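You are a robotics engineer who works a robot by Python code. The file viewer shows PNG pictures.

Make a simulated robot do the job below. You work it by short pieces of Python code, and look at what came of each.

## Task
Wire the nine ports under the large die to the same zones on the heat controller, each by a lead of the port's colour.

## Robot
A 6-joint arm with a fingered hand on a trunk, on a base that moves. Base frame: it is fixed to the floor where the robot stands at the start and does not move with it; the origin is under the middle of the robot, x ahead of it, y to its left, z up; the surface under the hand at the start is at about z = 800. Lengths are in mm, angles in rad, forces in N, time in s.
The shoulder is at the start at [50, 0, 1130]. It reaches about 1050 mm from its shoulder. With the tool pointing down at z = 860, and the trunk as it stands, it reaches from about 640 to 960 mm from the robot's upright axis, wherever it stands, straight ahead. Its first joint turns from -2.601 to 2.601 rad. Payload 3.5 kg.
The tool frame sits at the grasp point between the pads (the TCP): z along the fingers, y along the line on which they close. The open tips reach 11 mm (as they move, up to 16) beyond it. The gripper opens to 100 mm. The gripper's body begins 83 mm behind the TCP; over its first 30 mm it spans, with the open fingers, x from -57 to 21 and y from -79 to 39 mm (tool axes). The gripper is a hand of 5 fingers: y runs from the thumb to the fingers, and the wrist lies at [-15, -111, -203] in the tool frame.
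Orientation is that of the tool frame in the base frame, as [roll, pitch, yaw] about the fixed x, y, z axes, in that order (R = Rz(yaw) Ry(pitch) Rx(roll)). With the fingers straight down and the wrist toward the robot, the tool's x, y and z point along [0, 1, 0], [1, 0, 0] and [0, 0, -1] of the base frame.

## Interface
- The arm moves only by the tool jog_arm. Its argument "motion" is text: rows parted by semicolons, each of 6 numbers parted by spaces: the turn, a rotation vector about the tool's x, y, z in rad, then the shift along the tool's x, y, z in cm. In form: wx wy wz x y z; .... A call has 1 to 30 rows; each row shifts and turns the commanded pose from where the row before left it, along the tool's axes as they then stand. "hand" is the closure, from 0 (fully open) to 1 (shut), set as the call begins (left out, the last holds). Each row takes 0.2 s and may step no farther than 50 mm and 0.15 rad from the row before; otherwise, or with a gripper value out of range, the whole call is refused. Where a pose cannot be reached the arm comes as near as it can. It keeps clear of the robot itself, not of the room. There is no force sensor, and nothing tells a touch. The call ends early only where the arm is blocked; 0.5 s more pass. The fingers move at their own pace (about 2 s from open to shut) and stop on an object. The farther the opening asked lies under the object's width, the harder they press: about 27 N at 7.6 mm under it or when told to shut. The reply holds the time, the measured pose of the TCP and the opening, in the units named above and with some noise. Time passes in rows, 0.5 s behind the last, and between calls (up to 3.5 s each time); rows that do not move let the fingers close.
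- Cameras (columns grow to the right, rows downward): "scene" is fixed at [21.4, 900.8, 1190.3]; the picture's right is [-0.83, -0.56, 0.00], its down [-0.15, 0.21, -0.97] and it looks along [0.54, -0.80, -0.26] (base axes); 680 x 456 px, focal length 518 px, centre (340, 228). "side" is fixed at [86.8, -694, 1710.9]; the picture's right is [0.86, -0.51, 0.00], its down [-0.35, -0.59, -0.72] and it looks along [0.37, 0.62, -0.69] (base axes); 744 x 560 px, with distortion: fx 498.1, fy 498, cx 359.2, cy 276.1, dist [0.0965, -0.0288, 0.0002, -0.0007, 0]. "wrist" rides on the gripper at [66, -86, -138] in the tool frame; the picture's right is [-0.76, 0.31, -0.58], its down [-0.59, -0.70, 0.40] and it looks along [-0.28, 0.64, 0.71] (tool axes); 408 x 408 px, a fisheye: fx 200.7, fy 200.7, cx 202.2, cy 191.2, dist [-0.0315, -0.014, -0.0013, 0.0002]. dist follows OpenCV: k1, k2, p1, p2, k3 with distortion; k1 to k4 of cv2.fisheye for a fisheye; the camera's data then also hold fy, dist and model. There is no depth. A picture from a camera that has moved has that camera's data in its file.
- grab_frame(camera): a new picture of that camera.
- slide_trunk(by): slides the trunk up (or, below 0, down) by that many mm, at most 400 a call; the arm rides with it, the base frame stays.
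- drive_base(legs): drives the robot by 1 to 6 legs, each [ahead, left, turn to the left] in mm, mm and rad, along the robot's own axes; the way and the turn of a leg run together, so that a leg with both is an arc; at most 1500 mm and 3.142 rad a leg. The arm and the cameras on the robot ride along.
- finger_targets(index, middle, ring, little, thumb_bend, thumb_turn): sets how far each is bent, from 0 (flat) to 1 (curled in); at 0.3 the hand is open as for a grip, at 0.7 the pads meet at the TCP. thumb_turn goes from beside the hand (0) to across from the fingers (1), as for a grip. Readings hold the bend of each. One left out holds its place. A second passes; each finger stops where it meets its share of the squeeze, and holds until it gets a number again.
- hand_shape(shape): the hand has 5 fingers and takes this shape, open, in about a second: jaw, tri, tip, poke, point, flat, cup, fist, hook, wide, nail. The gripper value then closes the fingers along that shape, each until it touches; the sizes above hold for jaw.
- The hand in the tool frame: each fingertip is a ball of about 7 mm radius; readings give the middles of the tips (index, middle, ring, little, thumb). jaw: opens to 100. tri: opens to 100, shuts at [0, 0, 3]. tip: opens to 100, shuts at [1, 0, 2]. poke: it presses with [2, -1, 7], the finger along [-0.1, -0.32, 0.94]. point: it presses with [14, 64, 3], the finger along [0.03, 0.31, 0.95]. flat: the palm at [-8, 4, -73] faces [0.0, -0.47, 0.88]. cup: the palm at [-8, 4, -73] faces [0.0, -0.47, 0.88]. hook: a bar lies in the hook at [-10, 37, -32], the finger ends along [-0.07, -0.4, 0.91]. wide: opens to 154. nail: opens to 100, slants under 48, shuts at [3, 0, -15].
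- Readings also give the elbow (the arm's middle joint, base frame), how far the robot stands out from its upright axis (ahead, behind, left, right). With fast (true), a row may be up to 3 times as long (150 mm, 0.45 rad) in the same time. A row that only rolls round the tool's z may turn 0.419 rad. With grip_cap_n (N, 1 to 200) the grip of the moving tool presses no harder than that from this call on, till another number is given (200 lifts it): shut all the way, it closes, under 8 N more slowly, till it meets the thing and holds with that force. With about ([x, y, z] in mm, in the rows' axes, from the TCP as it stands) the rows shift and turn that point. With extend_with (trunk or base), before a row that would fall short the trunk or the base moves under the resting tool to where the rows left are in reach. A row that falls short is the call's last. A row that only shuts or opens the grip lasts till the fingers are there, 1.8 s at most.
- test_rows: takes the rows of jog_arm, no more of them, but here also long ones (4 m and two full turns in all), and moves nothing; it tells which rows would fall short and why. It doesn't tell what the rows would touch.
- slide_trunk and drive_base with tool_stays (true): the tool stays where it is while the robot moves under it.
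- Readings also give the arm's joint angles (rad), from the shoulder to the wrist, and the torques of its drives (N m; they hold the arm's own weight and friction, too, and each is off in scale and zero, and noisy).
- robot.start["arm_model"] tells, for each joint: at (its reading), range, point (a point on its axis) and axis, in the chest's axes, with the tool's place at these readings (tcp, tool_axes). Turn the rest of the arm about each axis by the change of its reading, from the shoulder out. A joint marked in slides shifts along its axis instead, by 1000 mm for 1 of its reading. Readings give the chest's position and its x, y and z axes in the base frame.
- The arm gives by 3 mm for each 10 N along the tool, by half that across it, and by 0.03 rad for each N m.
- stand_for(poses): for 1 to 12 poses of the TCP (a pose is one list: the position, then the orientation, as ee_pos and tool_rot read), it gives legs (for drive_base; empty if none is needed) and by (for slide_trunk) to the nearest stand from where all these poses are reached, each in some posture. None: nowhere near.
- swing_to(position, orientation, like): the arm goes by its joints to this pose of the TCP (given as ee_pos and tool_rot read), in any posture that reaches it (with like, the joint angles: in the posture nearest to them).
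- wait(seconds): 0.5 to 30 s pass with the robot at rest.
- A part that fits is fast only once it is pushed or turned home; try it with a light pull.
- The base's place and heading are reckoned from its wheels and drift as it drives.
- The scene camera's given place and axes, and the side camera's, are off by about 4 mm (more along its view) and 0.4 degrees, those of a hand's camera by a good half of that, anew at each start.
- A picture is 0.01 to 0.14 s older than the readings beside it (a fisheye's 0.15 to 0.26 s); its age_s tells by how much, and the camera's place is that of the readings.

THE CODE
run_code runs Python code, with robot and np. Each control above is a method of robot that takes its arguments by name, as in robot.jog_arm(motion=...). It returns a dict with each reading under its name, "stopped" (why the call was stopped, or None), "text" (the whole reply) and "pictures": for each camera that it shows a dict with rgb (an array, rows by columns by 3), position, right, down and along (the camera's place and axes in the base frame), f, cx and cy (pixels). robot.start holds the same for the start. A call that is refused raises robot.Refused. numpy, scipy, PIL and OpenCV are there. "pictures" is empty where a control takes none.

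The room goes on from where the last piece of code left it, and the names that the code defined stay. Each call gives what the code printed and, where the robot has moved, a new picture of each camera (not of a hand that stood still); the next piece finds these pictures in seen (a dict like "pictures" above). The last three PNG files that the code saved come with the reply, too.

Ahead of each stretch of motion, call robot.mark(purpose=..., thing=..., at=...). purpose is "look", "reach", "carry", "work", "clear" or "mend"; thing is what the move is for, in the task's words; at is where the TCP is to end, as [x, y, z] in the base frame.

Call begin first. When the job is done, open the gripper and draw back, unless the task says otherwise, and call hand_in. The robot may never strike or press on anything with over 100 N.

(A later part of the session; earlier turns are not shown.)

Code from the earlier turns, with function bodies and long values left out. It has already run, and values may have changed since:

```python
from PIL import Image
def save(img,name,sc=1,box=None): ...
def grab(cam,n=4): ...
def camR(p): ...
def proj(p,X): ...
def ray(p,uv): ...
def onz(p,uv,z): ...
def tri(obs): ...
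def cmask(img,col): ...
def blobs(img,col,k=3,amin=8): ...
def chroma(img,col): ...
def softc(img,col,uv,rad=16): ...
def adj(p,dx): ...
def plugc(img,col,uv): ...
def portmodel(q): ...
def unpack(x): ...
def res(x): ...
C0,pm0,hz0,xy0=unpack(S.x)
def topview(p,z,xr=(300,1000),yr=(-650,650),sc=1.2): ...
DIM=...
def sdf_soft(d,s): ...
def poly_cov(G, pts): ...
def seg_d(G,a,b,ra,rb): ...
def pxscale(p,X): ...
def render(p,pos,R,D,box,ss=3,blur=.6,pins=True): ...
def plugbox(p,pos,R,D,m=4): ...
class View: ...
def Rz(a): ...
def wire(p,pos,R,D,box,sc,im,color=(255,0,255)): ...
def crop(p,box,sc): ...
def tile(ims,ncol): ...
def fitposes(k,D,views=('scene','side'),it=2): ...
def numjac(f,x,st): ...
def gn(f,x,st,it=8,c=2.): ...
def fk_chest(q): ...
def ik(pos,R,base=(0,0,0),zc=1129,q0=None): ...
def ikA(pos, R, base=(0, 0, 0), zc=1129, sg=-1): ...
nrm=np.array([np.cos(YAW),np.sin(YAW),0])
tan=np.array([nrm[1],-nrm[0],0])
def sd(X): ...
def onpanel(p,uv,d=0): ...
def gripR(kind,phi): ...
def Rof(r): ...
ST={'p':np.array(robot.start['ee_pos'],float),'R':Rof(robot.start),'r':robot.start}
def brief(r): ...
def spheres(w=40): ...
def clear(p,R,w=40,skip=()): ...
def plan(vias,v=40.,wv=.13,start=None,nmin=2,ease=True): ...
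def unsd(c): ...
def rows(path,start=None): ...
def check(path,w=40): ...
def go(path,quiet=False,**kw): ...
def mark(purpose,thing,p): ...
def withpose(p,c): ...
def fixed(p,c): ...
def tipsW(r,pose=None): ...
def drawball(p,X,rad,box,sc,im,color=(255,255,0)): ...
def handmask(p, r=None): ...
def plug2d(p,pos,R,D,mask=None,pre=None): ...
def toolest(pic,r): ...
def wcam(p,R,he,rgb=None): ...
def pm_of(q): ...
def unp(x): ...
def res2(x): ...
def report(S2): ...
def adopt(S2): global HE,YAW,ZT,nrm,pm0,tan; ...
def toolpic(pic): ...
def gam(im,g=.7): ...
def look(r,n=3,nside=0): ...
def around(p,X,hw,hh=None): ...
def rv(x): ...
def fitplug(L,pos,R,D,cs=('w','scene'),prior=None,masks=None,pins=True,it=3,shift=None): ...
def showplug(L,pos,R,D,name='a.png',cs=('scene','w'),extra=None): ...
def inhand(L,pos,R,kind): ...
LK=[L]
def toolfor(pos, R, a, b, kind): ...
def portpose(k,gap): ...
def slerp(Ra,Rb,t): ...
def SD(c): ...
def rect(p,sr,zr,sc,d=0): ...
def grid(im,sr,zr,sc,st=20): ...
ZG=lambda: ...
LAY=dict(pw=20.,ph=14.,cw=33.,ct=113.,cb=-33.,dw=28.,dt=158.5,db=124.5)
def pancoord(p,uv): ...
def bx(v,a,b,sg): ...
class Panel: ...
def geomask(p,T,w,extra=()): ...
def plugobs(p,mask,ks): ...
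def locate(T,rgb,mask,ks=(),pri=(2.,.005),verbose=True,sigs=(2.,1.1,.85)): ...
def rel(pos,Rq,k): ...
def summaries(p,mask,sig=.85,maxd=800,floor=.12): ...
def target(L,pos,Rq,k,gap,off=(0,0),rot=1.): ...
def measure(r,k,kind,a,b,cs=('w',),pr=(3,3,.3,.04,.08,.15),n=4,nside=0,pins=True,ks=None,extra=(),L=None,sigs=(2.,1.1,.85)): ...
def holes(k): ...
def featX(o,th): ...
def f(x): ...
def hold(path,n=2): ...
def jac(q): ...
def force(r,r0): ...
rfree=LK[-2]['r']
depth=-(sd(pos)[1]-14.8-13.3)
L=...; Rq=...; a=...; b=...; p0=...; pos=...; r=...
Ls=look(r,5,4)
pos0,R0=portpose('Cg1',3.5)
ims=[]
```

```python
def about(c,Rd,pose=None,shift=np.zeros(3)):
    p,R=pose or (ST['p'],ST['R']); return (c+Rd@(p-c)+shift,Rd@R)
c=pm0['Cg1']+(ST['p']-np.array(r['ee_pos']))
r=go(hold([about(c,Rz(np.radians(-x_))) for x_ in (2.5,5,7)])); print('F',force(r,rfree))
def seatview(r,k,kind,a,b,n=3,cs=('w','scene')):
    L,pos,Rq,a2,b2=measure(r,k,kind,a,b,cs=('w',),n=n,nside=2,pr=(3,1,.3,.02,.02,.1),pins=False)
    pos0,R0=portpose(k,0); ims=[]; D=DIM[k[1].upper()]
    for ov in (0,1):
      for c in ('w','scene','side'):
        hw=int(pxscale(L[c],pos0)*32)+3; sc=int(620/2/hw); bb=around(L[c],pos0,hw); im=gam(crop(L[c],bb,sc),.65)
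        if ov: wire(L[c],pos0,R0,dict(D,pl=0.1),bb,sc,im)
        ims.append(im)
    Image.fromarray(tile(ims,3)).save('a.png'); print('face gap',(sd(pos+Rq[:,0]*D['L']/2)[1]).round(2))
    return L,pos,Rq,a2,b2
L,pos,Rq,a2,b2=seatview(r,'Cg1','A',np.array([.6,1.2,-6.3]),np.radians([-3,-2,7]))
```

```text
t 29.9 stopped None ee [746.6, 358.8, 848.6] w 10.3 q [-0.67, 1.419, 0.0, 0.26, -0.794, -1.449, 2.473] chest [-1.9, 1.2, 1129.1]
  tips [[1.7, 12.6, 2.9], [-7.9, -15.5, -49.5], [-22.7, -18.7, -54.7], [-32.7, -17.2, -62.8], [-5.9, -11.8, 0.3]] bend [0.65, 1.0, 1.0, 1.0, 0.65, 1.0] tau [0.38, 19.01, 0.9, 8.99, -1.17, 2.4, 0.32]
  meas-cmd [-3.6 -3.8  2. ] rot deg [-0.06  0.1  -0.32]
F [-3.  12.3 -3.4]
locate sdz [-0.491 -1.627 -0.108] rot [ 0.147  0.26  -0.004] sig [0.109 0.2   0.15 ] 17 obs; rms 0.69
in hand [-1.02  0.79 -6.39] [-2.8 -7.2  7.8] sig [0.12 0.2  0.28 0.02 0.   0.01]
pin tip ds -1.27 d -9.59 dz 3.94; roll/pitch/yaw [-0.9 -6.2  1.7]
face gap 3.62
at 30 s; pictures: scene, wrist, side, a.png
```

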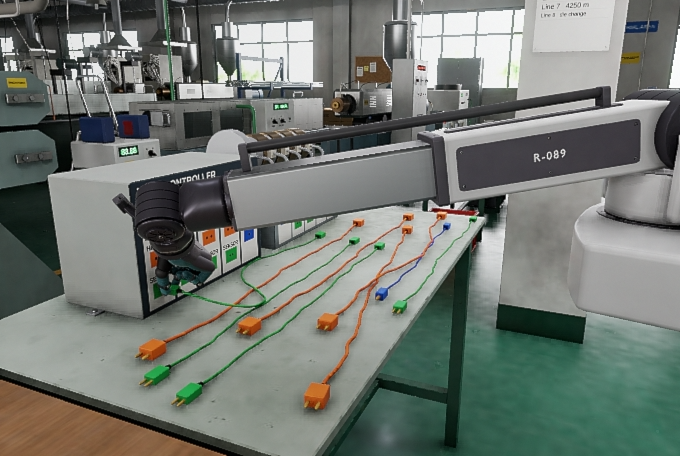

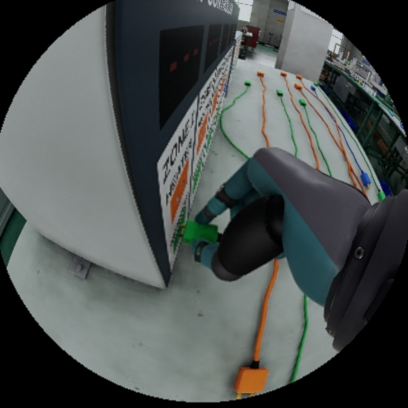

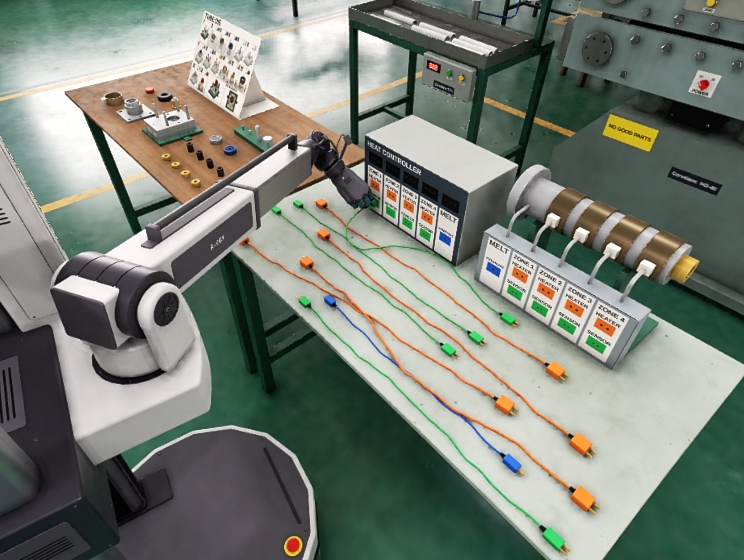

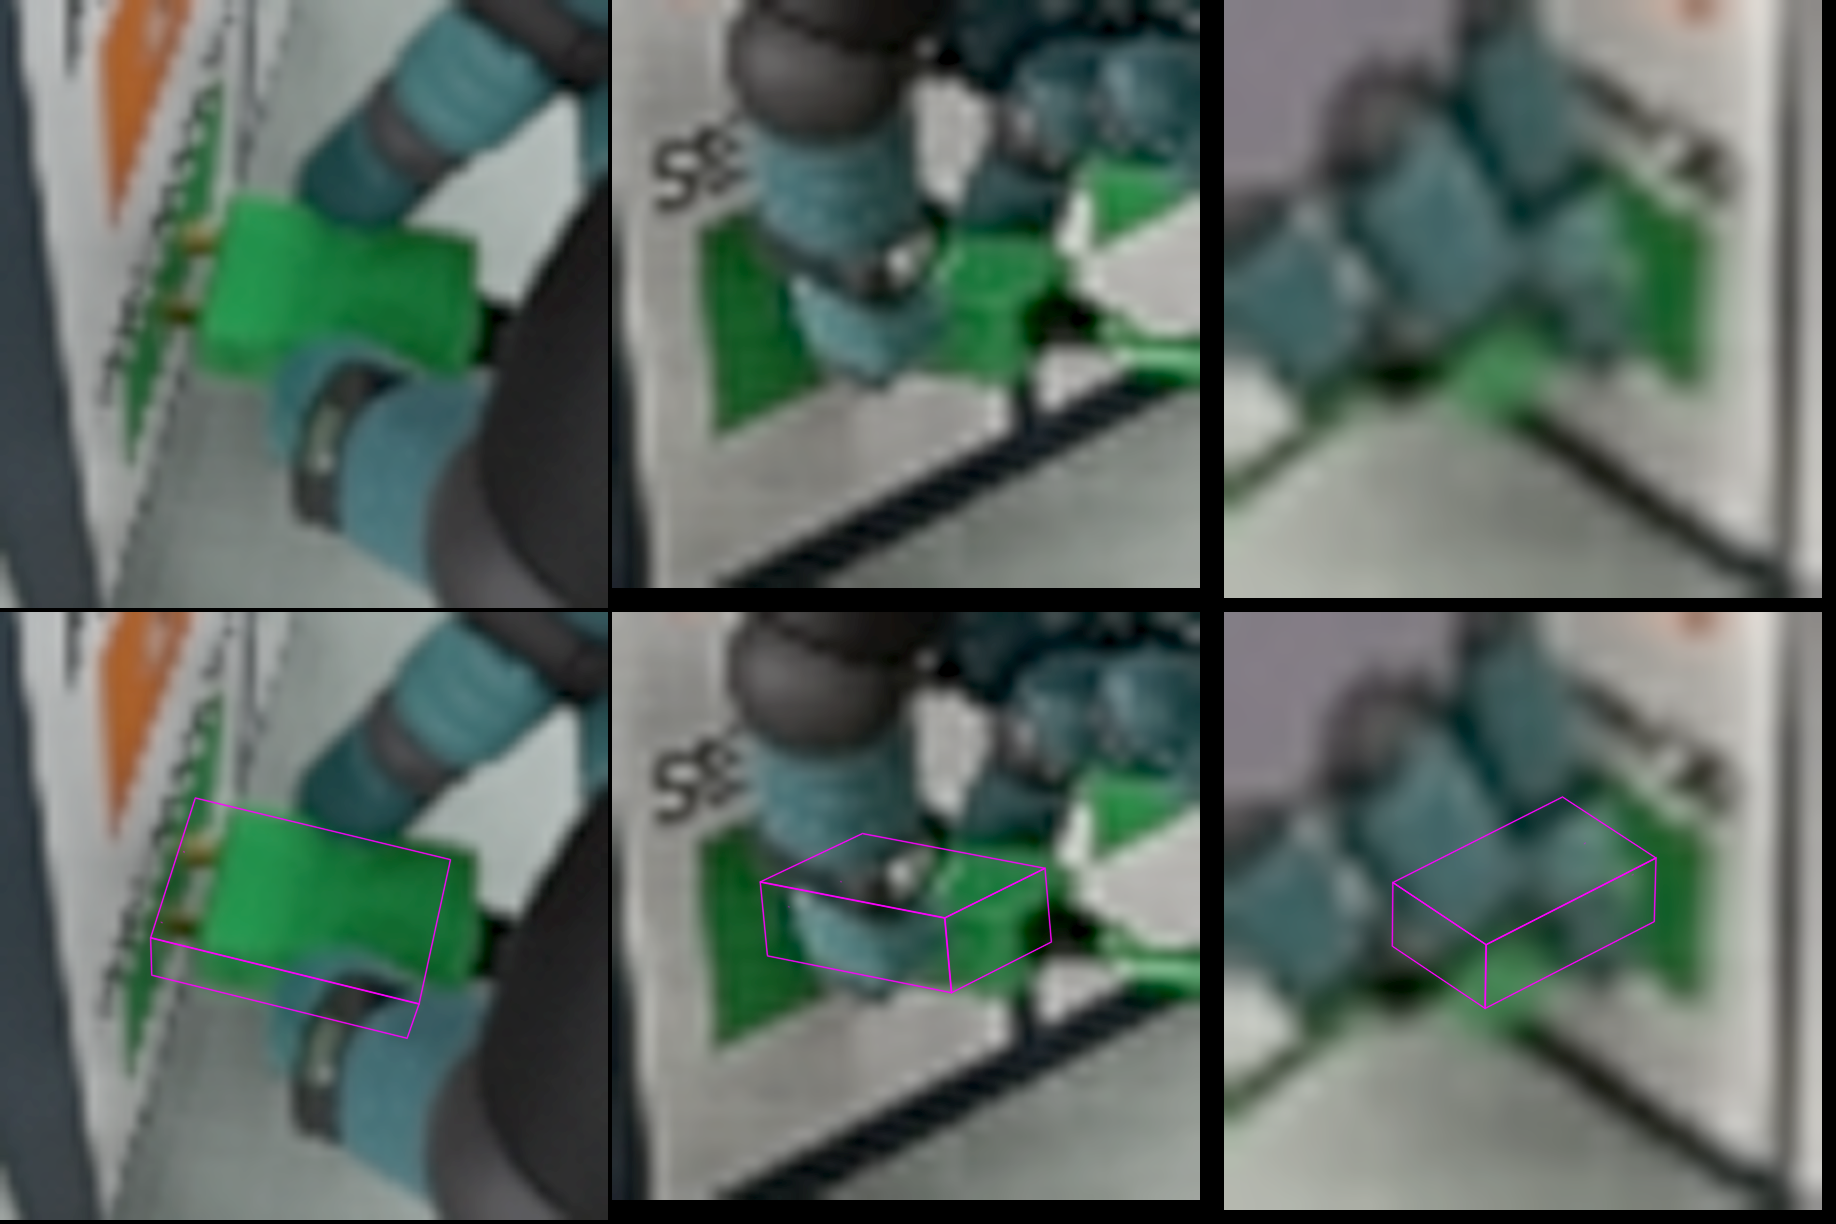

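```python
def gapof(L,k):
    """gap of a plug that sits square in port k, from the wrist picture"""
    D=DIM[k[1].upper()]; best=[]
    pos0,R0=portpose(k,4)
    pos,Rq,x,sg=fitplug(L,pos0,R0,D,cs=('w',),prior=[8,1.5,.1,.01,.005,.1],pins=False,it=3)
    return 4-x[0],x[1],np.degrees(x[5])
print(gapof(L,'Cg1'),gapof(LK[-2],'Cg1'),gapof(LK[-3],'Cg1'))
c=pm0['Cg1']+(ST['p']-np.array(r['ee_pos']))
r=go(hold([about(c,Rz(np.radians(x_*1.5)),shift=-nrm*2.5*x_) for x_ in (1,2,3)])); print('F',force(r,rfree))
L,pos,Rq,a2,b2=seatview(r,'Cg1','A',np.array([1,1.2,-6.3]),np.radians([-3,-2,3])); print(gapof(L,'Cg1'))
```

```text
(np.float64(4.196173571531302), np.float64(-0.6652350626942226), np.float64(1.0013768590339784)) (np.float64(4.239140755714699), np.float64(-1.4296837032282645), np.float64(4.374753014317236)) (np.float64(6.9275205650548095), np.float64(-0.6267615590912278), np.float64(2.5923998486507522))
t 31.0 stopped None ee [743.9, 356.0, 847.9] w 10.2 q [-0.667, 1.415, 0.0, 0.243, -0.803, -1.381, 2.424] chest [-1.0, 1.3, 1129.9]
  tips [[1.7, 12.6, 2.9], [-7.9, -15.5, -49.5], [-22.7, -18.7, -54.7], [-32.7, -17.2, -62.8], [-3.6, -14.2, 1.5]] bend [0.65, 1.0, 1.0, 1.0, 0.65, 1.0] tau [-0.41, 16.14, 0.86, -3.88, -0.34, -0.37, 0.1]
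  meas-cmd [ 0.7 -3.9  1.3] rot deg [ 0.02 -0.18 -0.21]
F [-0.1 -0.8 -2.6]
locate sdz [-2.126 -1.898 -0.124] rot [0.232 0.098 0.   ] sig [0.113 0.146 0.105] 22 obs; rms 0.87
in hand [ 2.45  1.3  -6.21] [ -2.7 -15.9  10.4] sig [0.14 0.21 0.29 0.02 0.02 0.01]
pin tip ds -4.41 d -9.00 dz 7.76; roll/pitch/yaw [ -0.6 -15.4   8.8]
face gap 3.67
(np.float64(4.4784720656463755), np.float64(-0.24228605330507968), np.float64(0.4175931384562518))
at 31 s; pictures: scene, wrist, side, a.png
```

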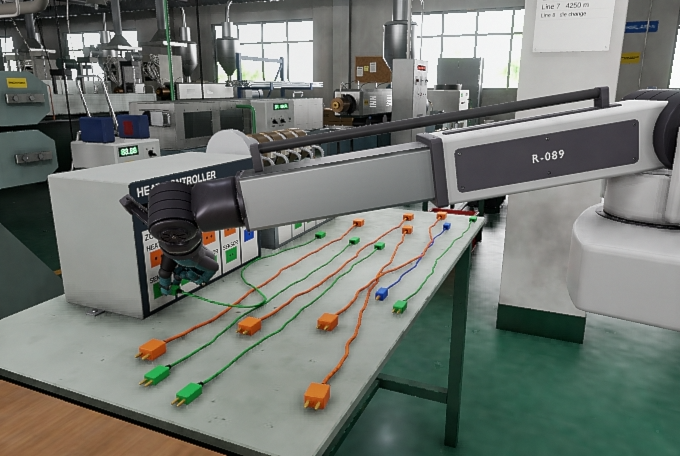

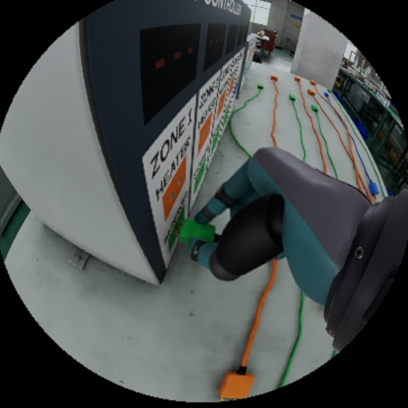

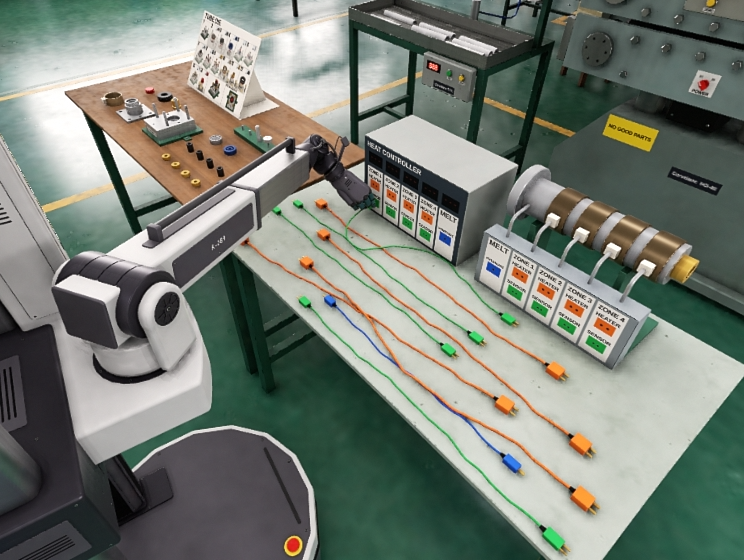

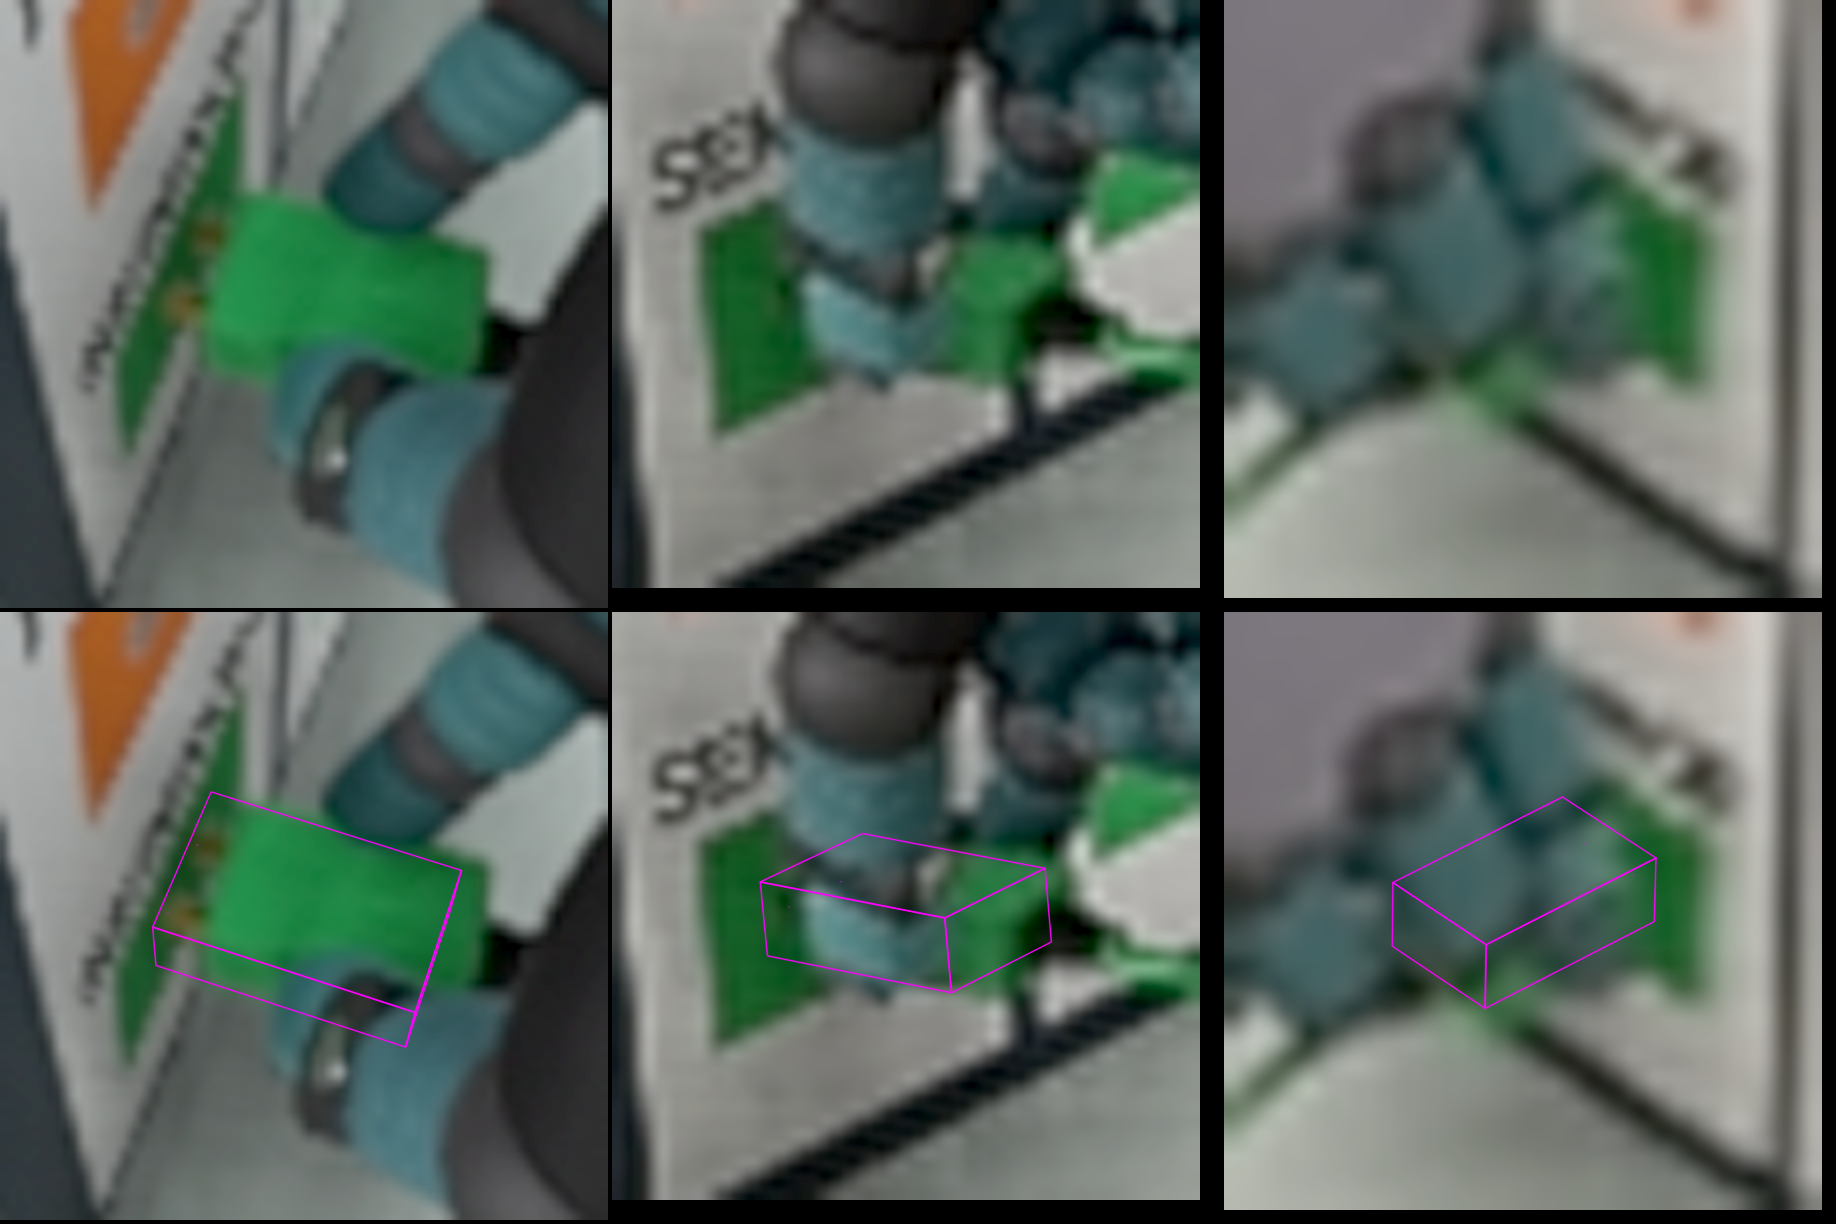

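```python
p0=ST['p'].copy()
r=go(hold([(p0-nrm*d_,ST['R']) for d_ in (1.8,3.5)])); print('F',force(r,rfree))
L,pos,Rq,a2,b2=seatview(r,'Cg1','A',np.array([3,1.2,-6.3]),np.radians([-3,-2,2])); print(gapof(L,'Cg1'))
```

```text
t 31.9 stopped None ee [743.4, 358.0, 848.0] w 9.9 q [-0.667, 1.414, 0.0, 0.241, -0.805, -1.377, 2.426] chest [-0.6, 1.4, 1129.9]
  tips [[1.3, 12.4, 3.5], [-7.9, -15.5, -49.5], [-22.7, -18.7, -54.7], [-32.7, -17.2, -62.8], [-1.6, -14.1, 2.0]] bend [0.65, 1.0, 1.0, 1.0, 0.65, 1.0] tau [-1.4, 14.79, 0.96, -8.6, 0.15, -1.48, -0.01]
  meas-cmd [ 3.7 -1.3  1.4] rot deg [ 0.03 -0.29 -0.04]
F [ 0.2 -6.2 -2.6]
locate sdz [-0.087 -0.971 -0.655] rot [0.206 0.135 0.034] sig [0.113 0.142 0.105] 22 obs; rms 0.66
in hand [ 3.33  1.3  -6.23] [ -2.8 -15.8   9.6] sig [0.14 0.2  0.29 0.02 0.02 0.01]
pin tip ds -4.14 d -8.86 dz 7.30; roll/pitch/yaw [ -0.8 -15.3   8.3]
face gap 3.83
(np.float64(4.238432569461565), np.float64(-0.09637839530719633), np.float64(0.2574913795723174))
at 32 s; pictures: scene, wrist, side, a.png
```

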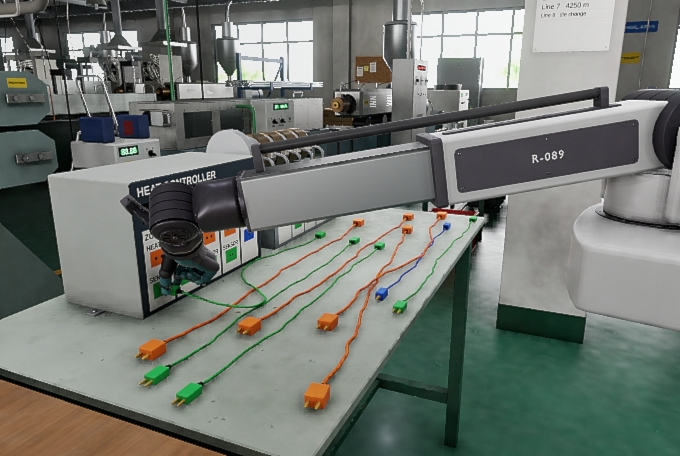

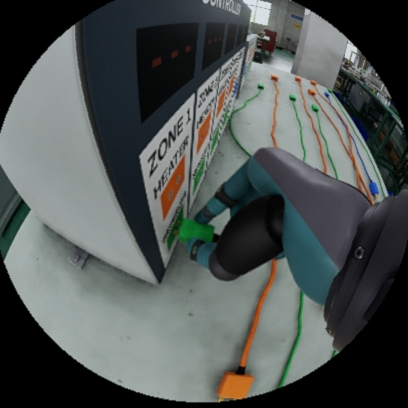

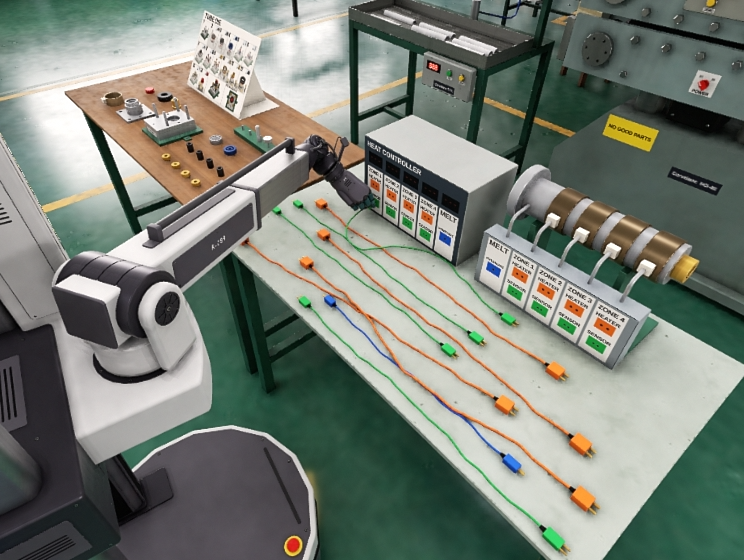

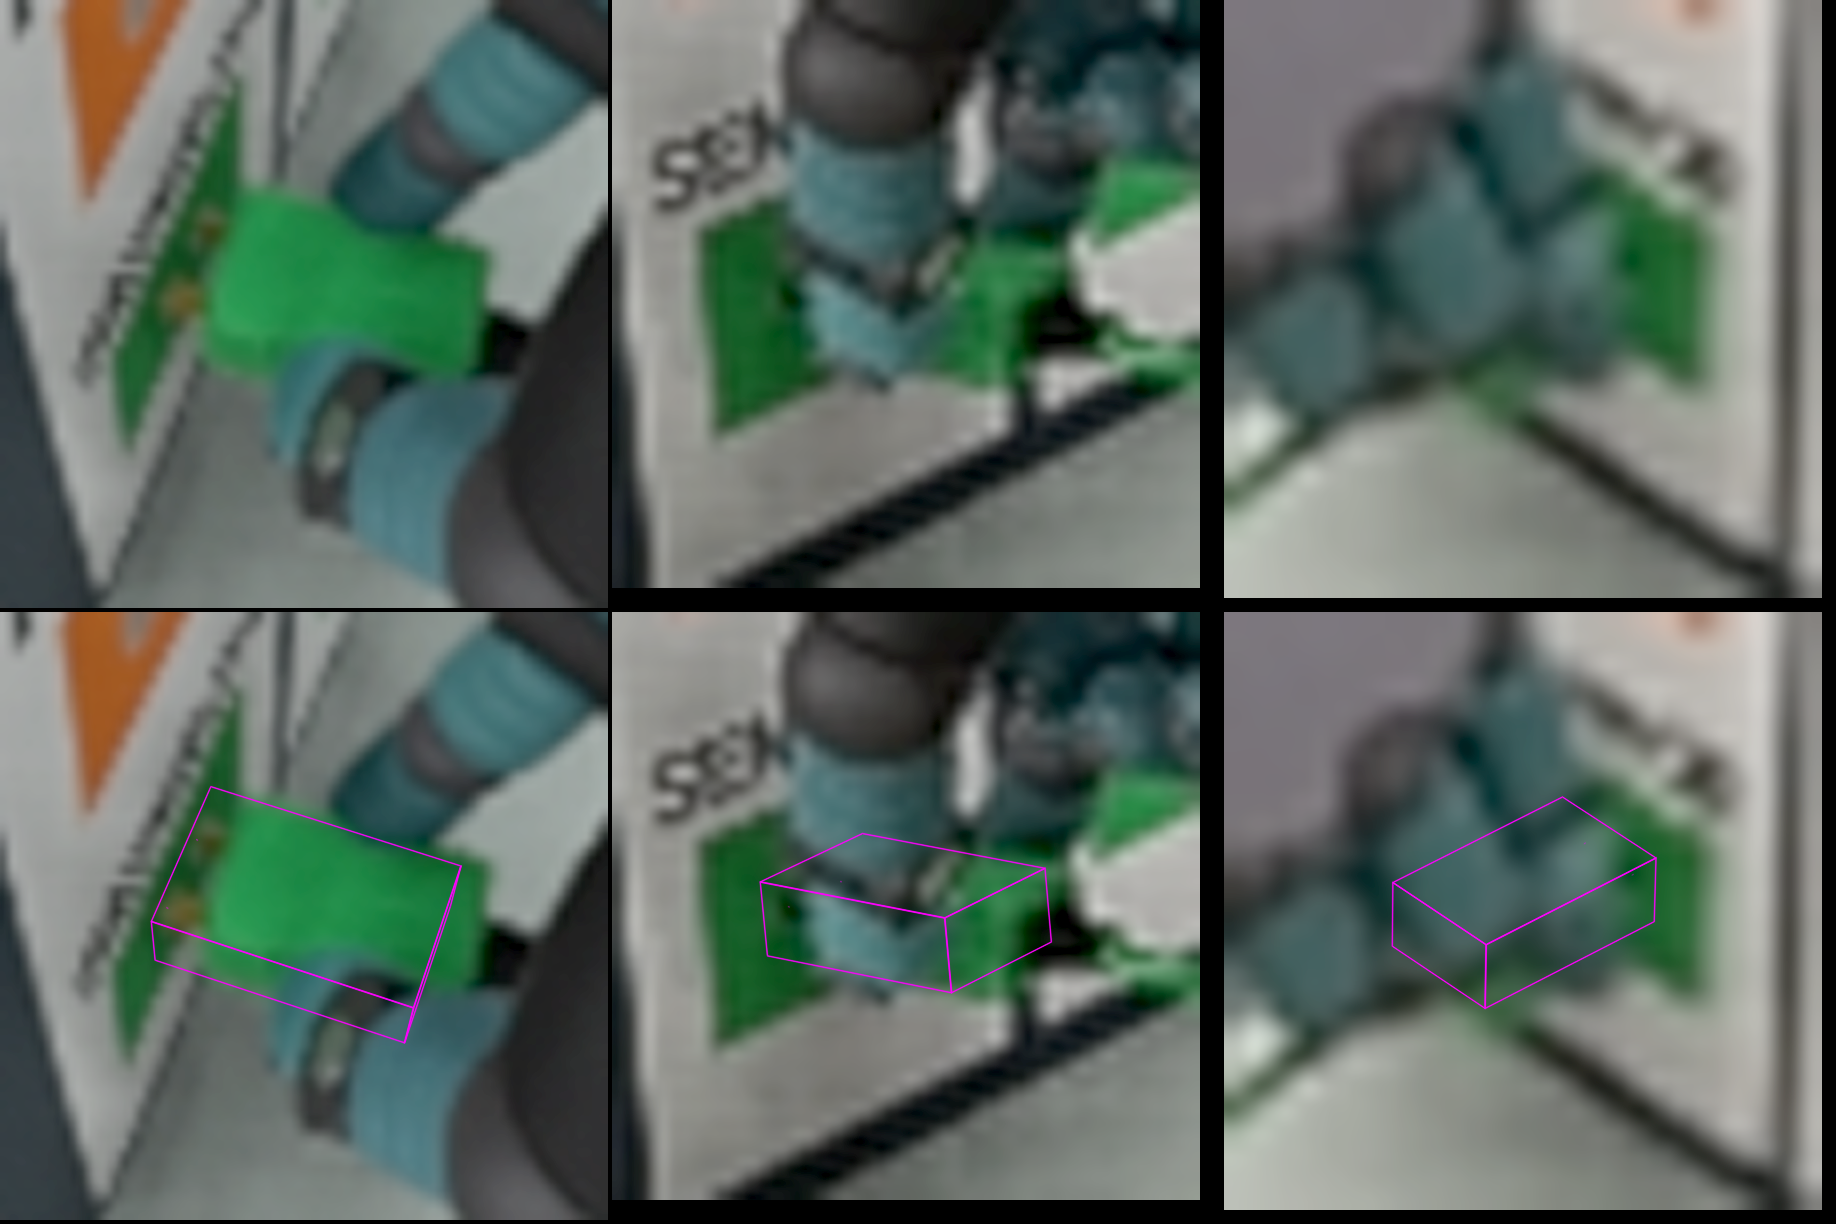

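```python
p0=ST['p'].copy()
r=go(hold([(p0-nrm*d_,ST['R']) for d_ in (1.5,3.)])); print('F',force(r,rfree))
L,pos,Rq,a2,b2=seatview(r,'Cg1','A',np.array([4,1.2,-6.3]),np.radians([-3,-2,2])); print(gapof(L,'Cg1'))
```

```text
t 32.8 stopped None ee [742.3, 357.7, 847.1] w 9.7 q [-0.67, 1.412, 0.0, 0.241, -0.805, -1.379, 2.429] chest [0.0, 1.2, 1129.8]
  tips [[1.3, 12.4, 3.5], [-7.9, -15.5, -49.5], [-22.7, -18.7, -54.7], [-32.7, -17.2, -62.8], [-1.6, -14.1, 2.0]] bend [0.65, 1.0, 1.0, 1.0, 0.65, 1.0] tau [-3.7, 13.9, 0.83, -11.29, 0.84, -1.9, -0.16]
  meas-cmd [ 5.5 -1.   0.5] rot deg [ 0.1  -0.46 -0.06]
F [ -1.6 -10.4  -2.8]
locate sdz [-0.788 -0.456 -0.519] rot [ 0.141  0.229 -0.014] sig [0.113 0.141 0.101] 22 obs; rms 0.78
in hand [ 3.9   0.8  -6.27] [ -3.1 -10.2   4.9] sig [0.12 0.18 0.27 0.02 0.   0.01]
pin tip ds -1.96 d -8.61 dz 3.82; roll/pitch/yaw [-1.  -9.8  3.5]
face gap 4.47
(np.float64(5.39997400127703), np.float64(0.4198718715102531), np.float64(0.07696423743636521))
at 33 s; pictures: scene, wrist, side, a.png
```

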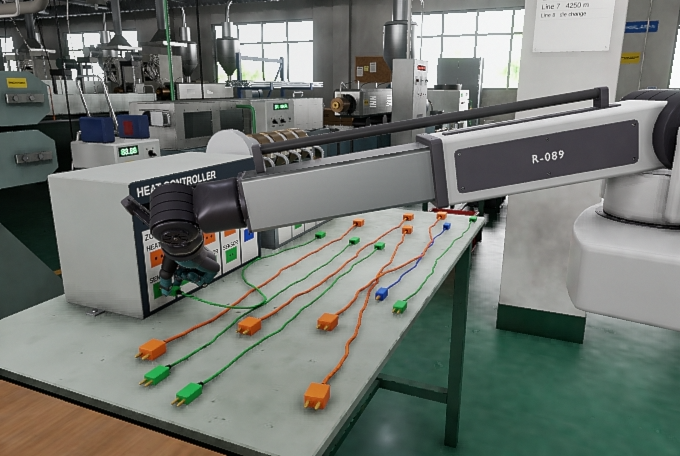

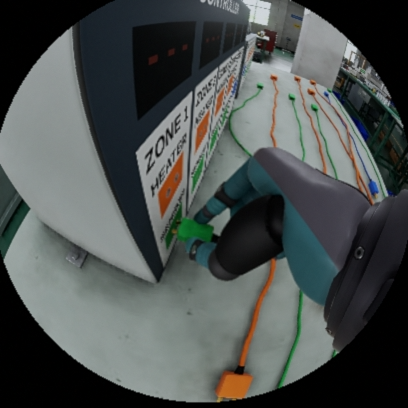

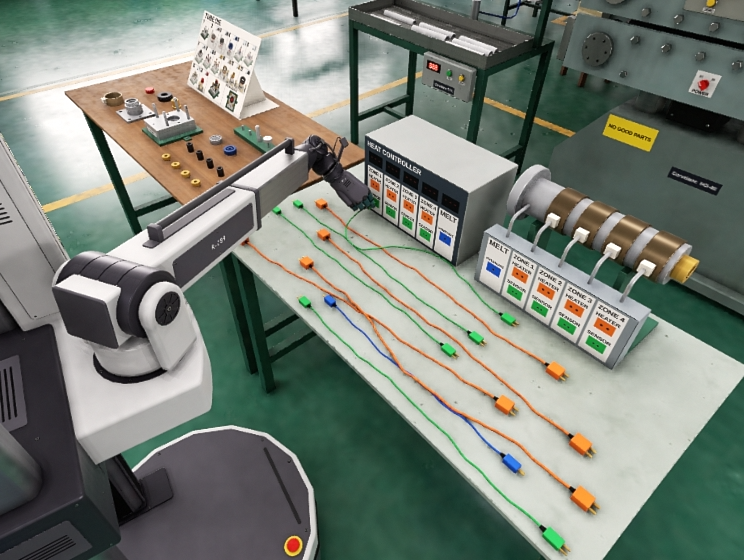

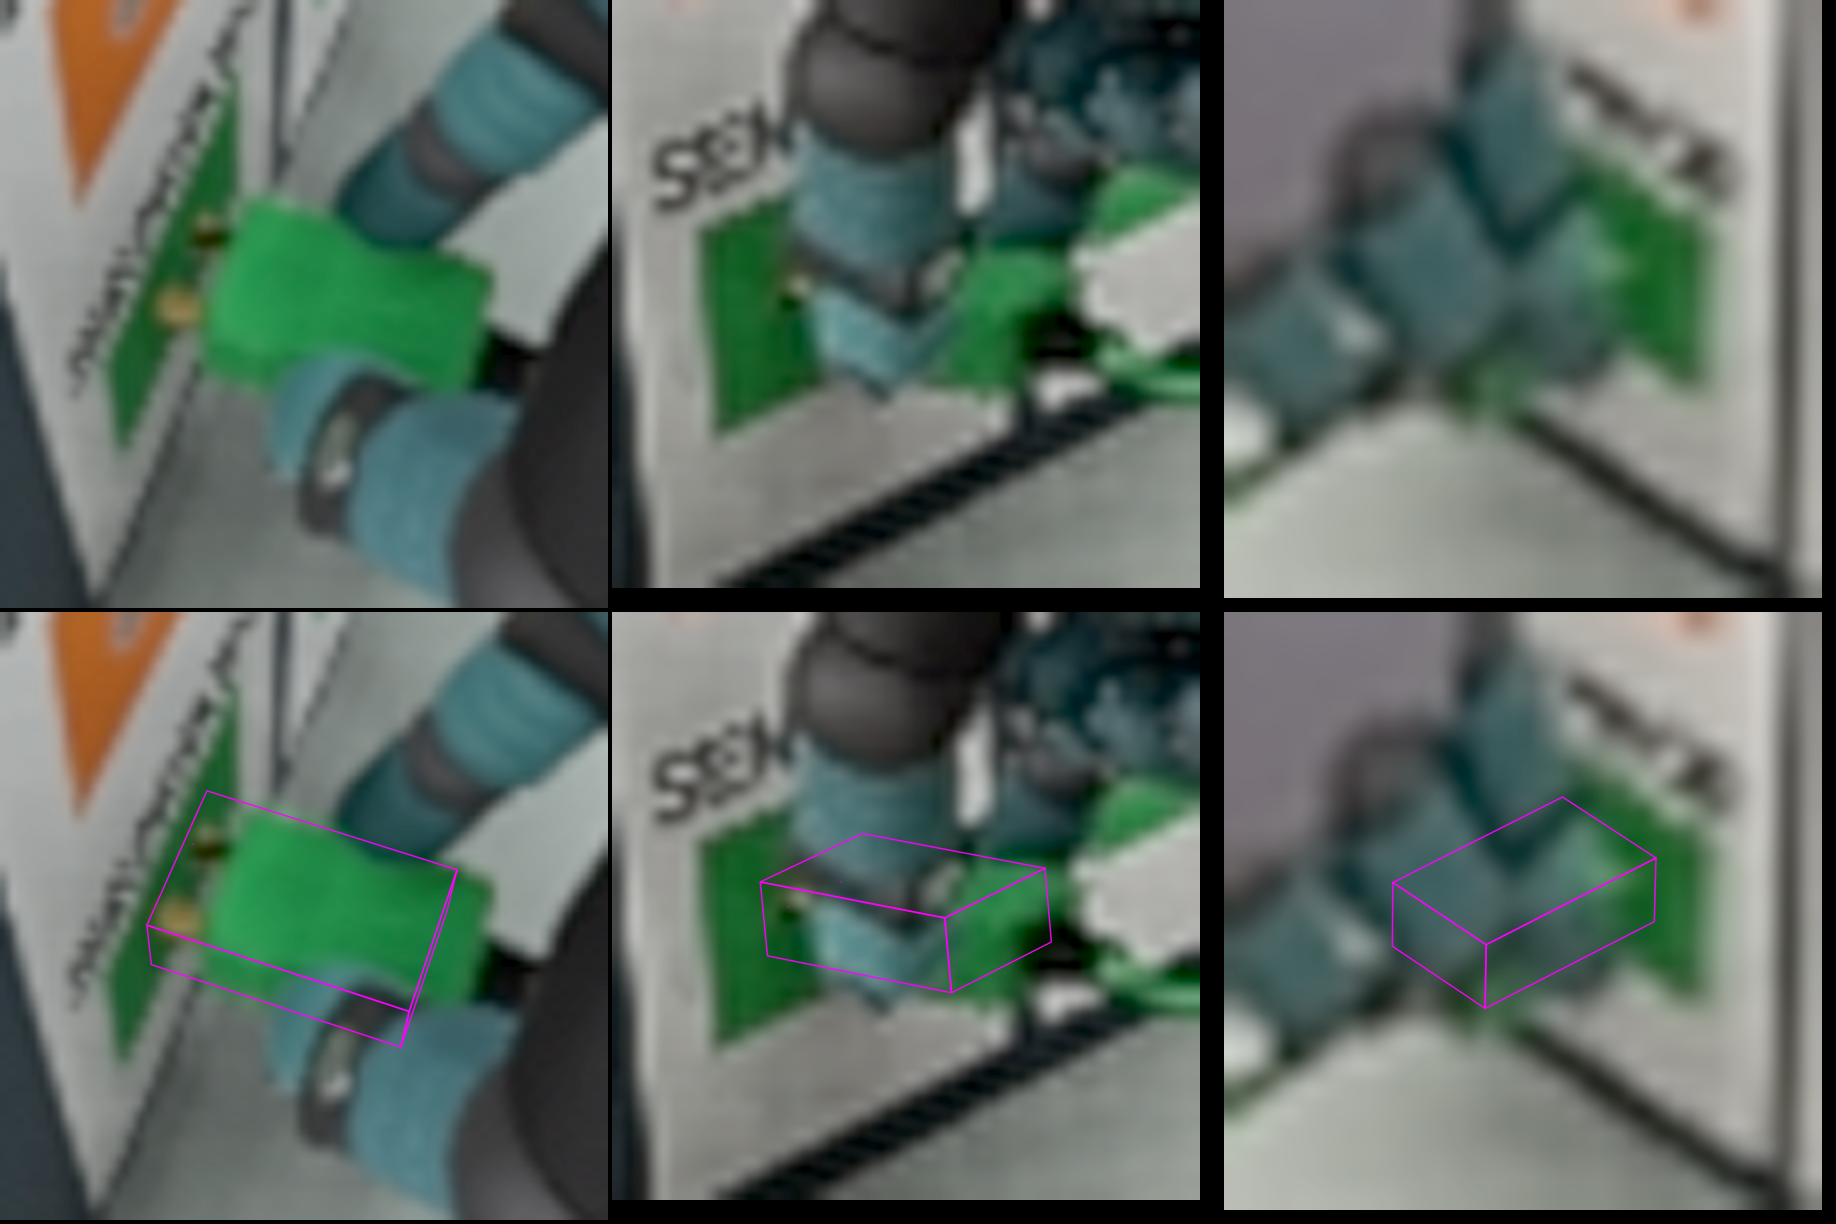

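```python
def turn(yaw=0,up=0): return Rz(np.radians(yaw))@rv(tan*np.radians(up))
p0,R0=ST['p'].copy(),ST['R'].copy(); c=pm0['Cg1']+np.array([-1,2,-.5])
def pushpose(x_,yaw,up):
    p,R=about(c,turn(yaw),(p0,R0),nrm*x_); return p,turn(0,up)@R
print(clear(*pushpose(14,-4,4),w=12))
for step in ([(4,0,1),(8,0,2),(12,-1.5,3)],[(14.5,-2.5,3.5),(17,-3.5,4)]):
    r=go(hold([pushpose(*s_) for s_ in step])); print('F',force(r,rfree))
    L,pos,Rq,a2,b2=seatview(r,'Cg1','A',np.array([1,1.2,-6.3]),np.radians([-3,2,6])); print(gapof(L,'Cg1'))
```

```text
{'ctl': (5.4, 0), 'diebox': (355.2, 6), 'die': (352.5, 6), 'cond': (402.2, 7), 'table': (37.5, 4)}
t 33.9 stopped None ee [745.7, 358.4, 848.0] w 9.9 q [-0.672, 1.407, 0.0, 0.244, -0.833, -1.374, 2.484] chest [-2.5, 1.3, 1130.4]
  tips [[1.3, 13.3, 3.5], [-7.9, -15.5, -49.5], [-22.7, -18.7, -54.7], [-32.7, -17.2, -62.8], [-6.4, -13.2, 1.1]] bend [0.65, 1.0, 1.0, 1.0, 0.65, 1.0] tau [0.31, 19.82, 0.76, 6.76, -1.17, 1.82, 0.21]
  meas-cmd [-2.7 -3.2  1.4] rot deg [-0.16  0.05 -0.17]
F [-2.5 10.2 -1.8]
locate sdz [-0.243 -0.82   0.021] rot [0.122 0.189 0.089] sig [0.094 0.124 0.096] 23 obs; rms 0.61
in hand [-0.09  0.88 -6.3 ] [-2.4 -7.9 10. ] sig [0.11 0.2  0.29 0.02 0.02 0.01]
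pin tip ds -3.40 d -8.57 dz 5.39; roll/pitch/yaw [ -0.7 -10.    7.2]
face gap 4.43
(np.float64(5.232142936211328), np.float64(-0.6104701553885823), np.float64(1.2295427807999126))
t 34.8 stopped None ee [747.7, 358.7, 848.4] w 10.9 q [-0.675, 1.405, 0.0, 0.25, -0.84, -1.391, 2.525] chest [-2.6, 2.3, 1129.8]
  tips [[0.9, 14.0, 3.0], [-7.9, -15.5, -49.5], [-22.7, -18.7, -54.7], [-32.7, -17.2, -62.8], [-8.1, -12.4, 1.0]] bend [0.65, 1.0, 1.0, 1.0, 0.65, 1.0] tau [2.06, 20.01, 1.01, 13.31, -1.61, 3.17, 0.27]
  meas-cmd [-5.5 -4.7  1.8] rot deg [-0.18  0.06 -0.22]
F [-2.4 17.6 -3.8]
locate sdz [-0.727 -0.905  0.179] rot [0.258 0.086 0.009] sig [0.096 0.132 0.098] 24 obs; rms 0.87
in hand [-2.19  0.75 -6.14] [ -2.  -12.2  14.3] sig [0.15 0.22 0.29 0.02 0.03 0.01]
pin tip ds -4.87 d -8.00 dz 8.56; roll/pitch/yaw [ -0.7 -15.4   9.3]
face gap 4.65
(np.float64(5.504186683801819), np.float64(-0.30472353538518293), np.float64(0.9772581525908819))
at 35 s; pictures: scene, wrist, side, a.png
```

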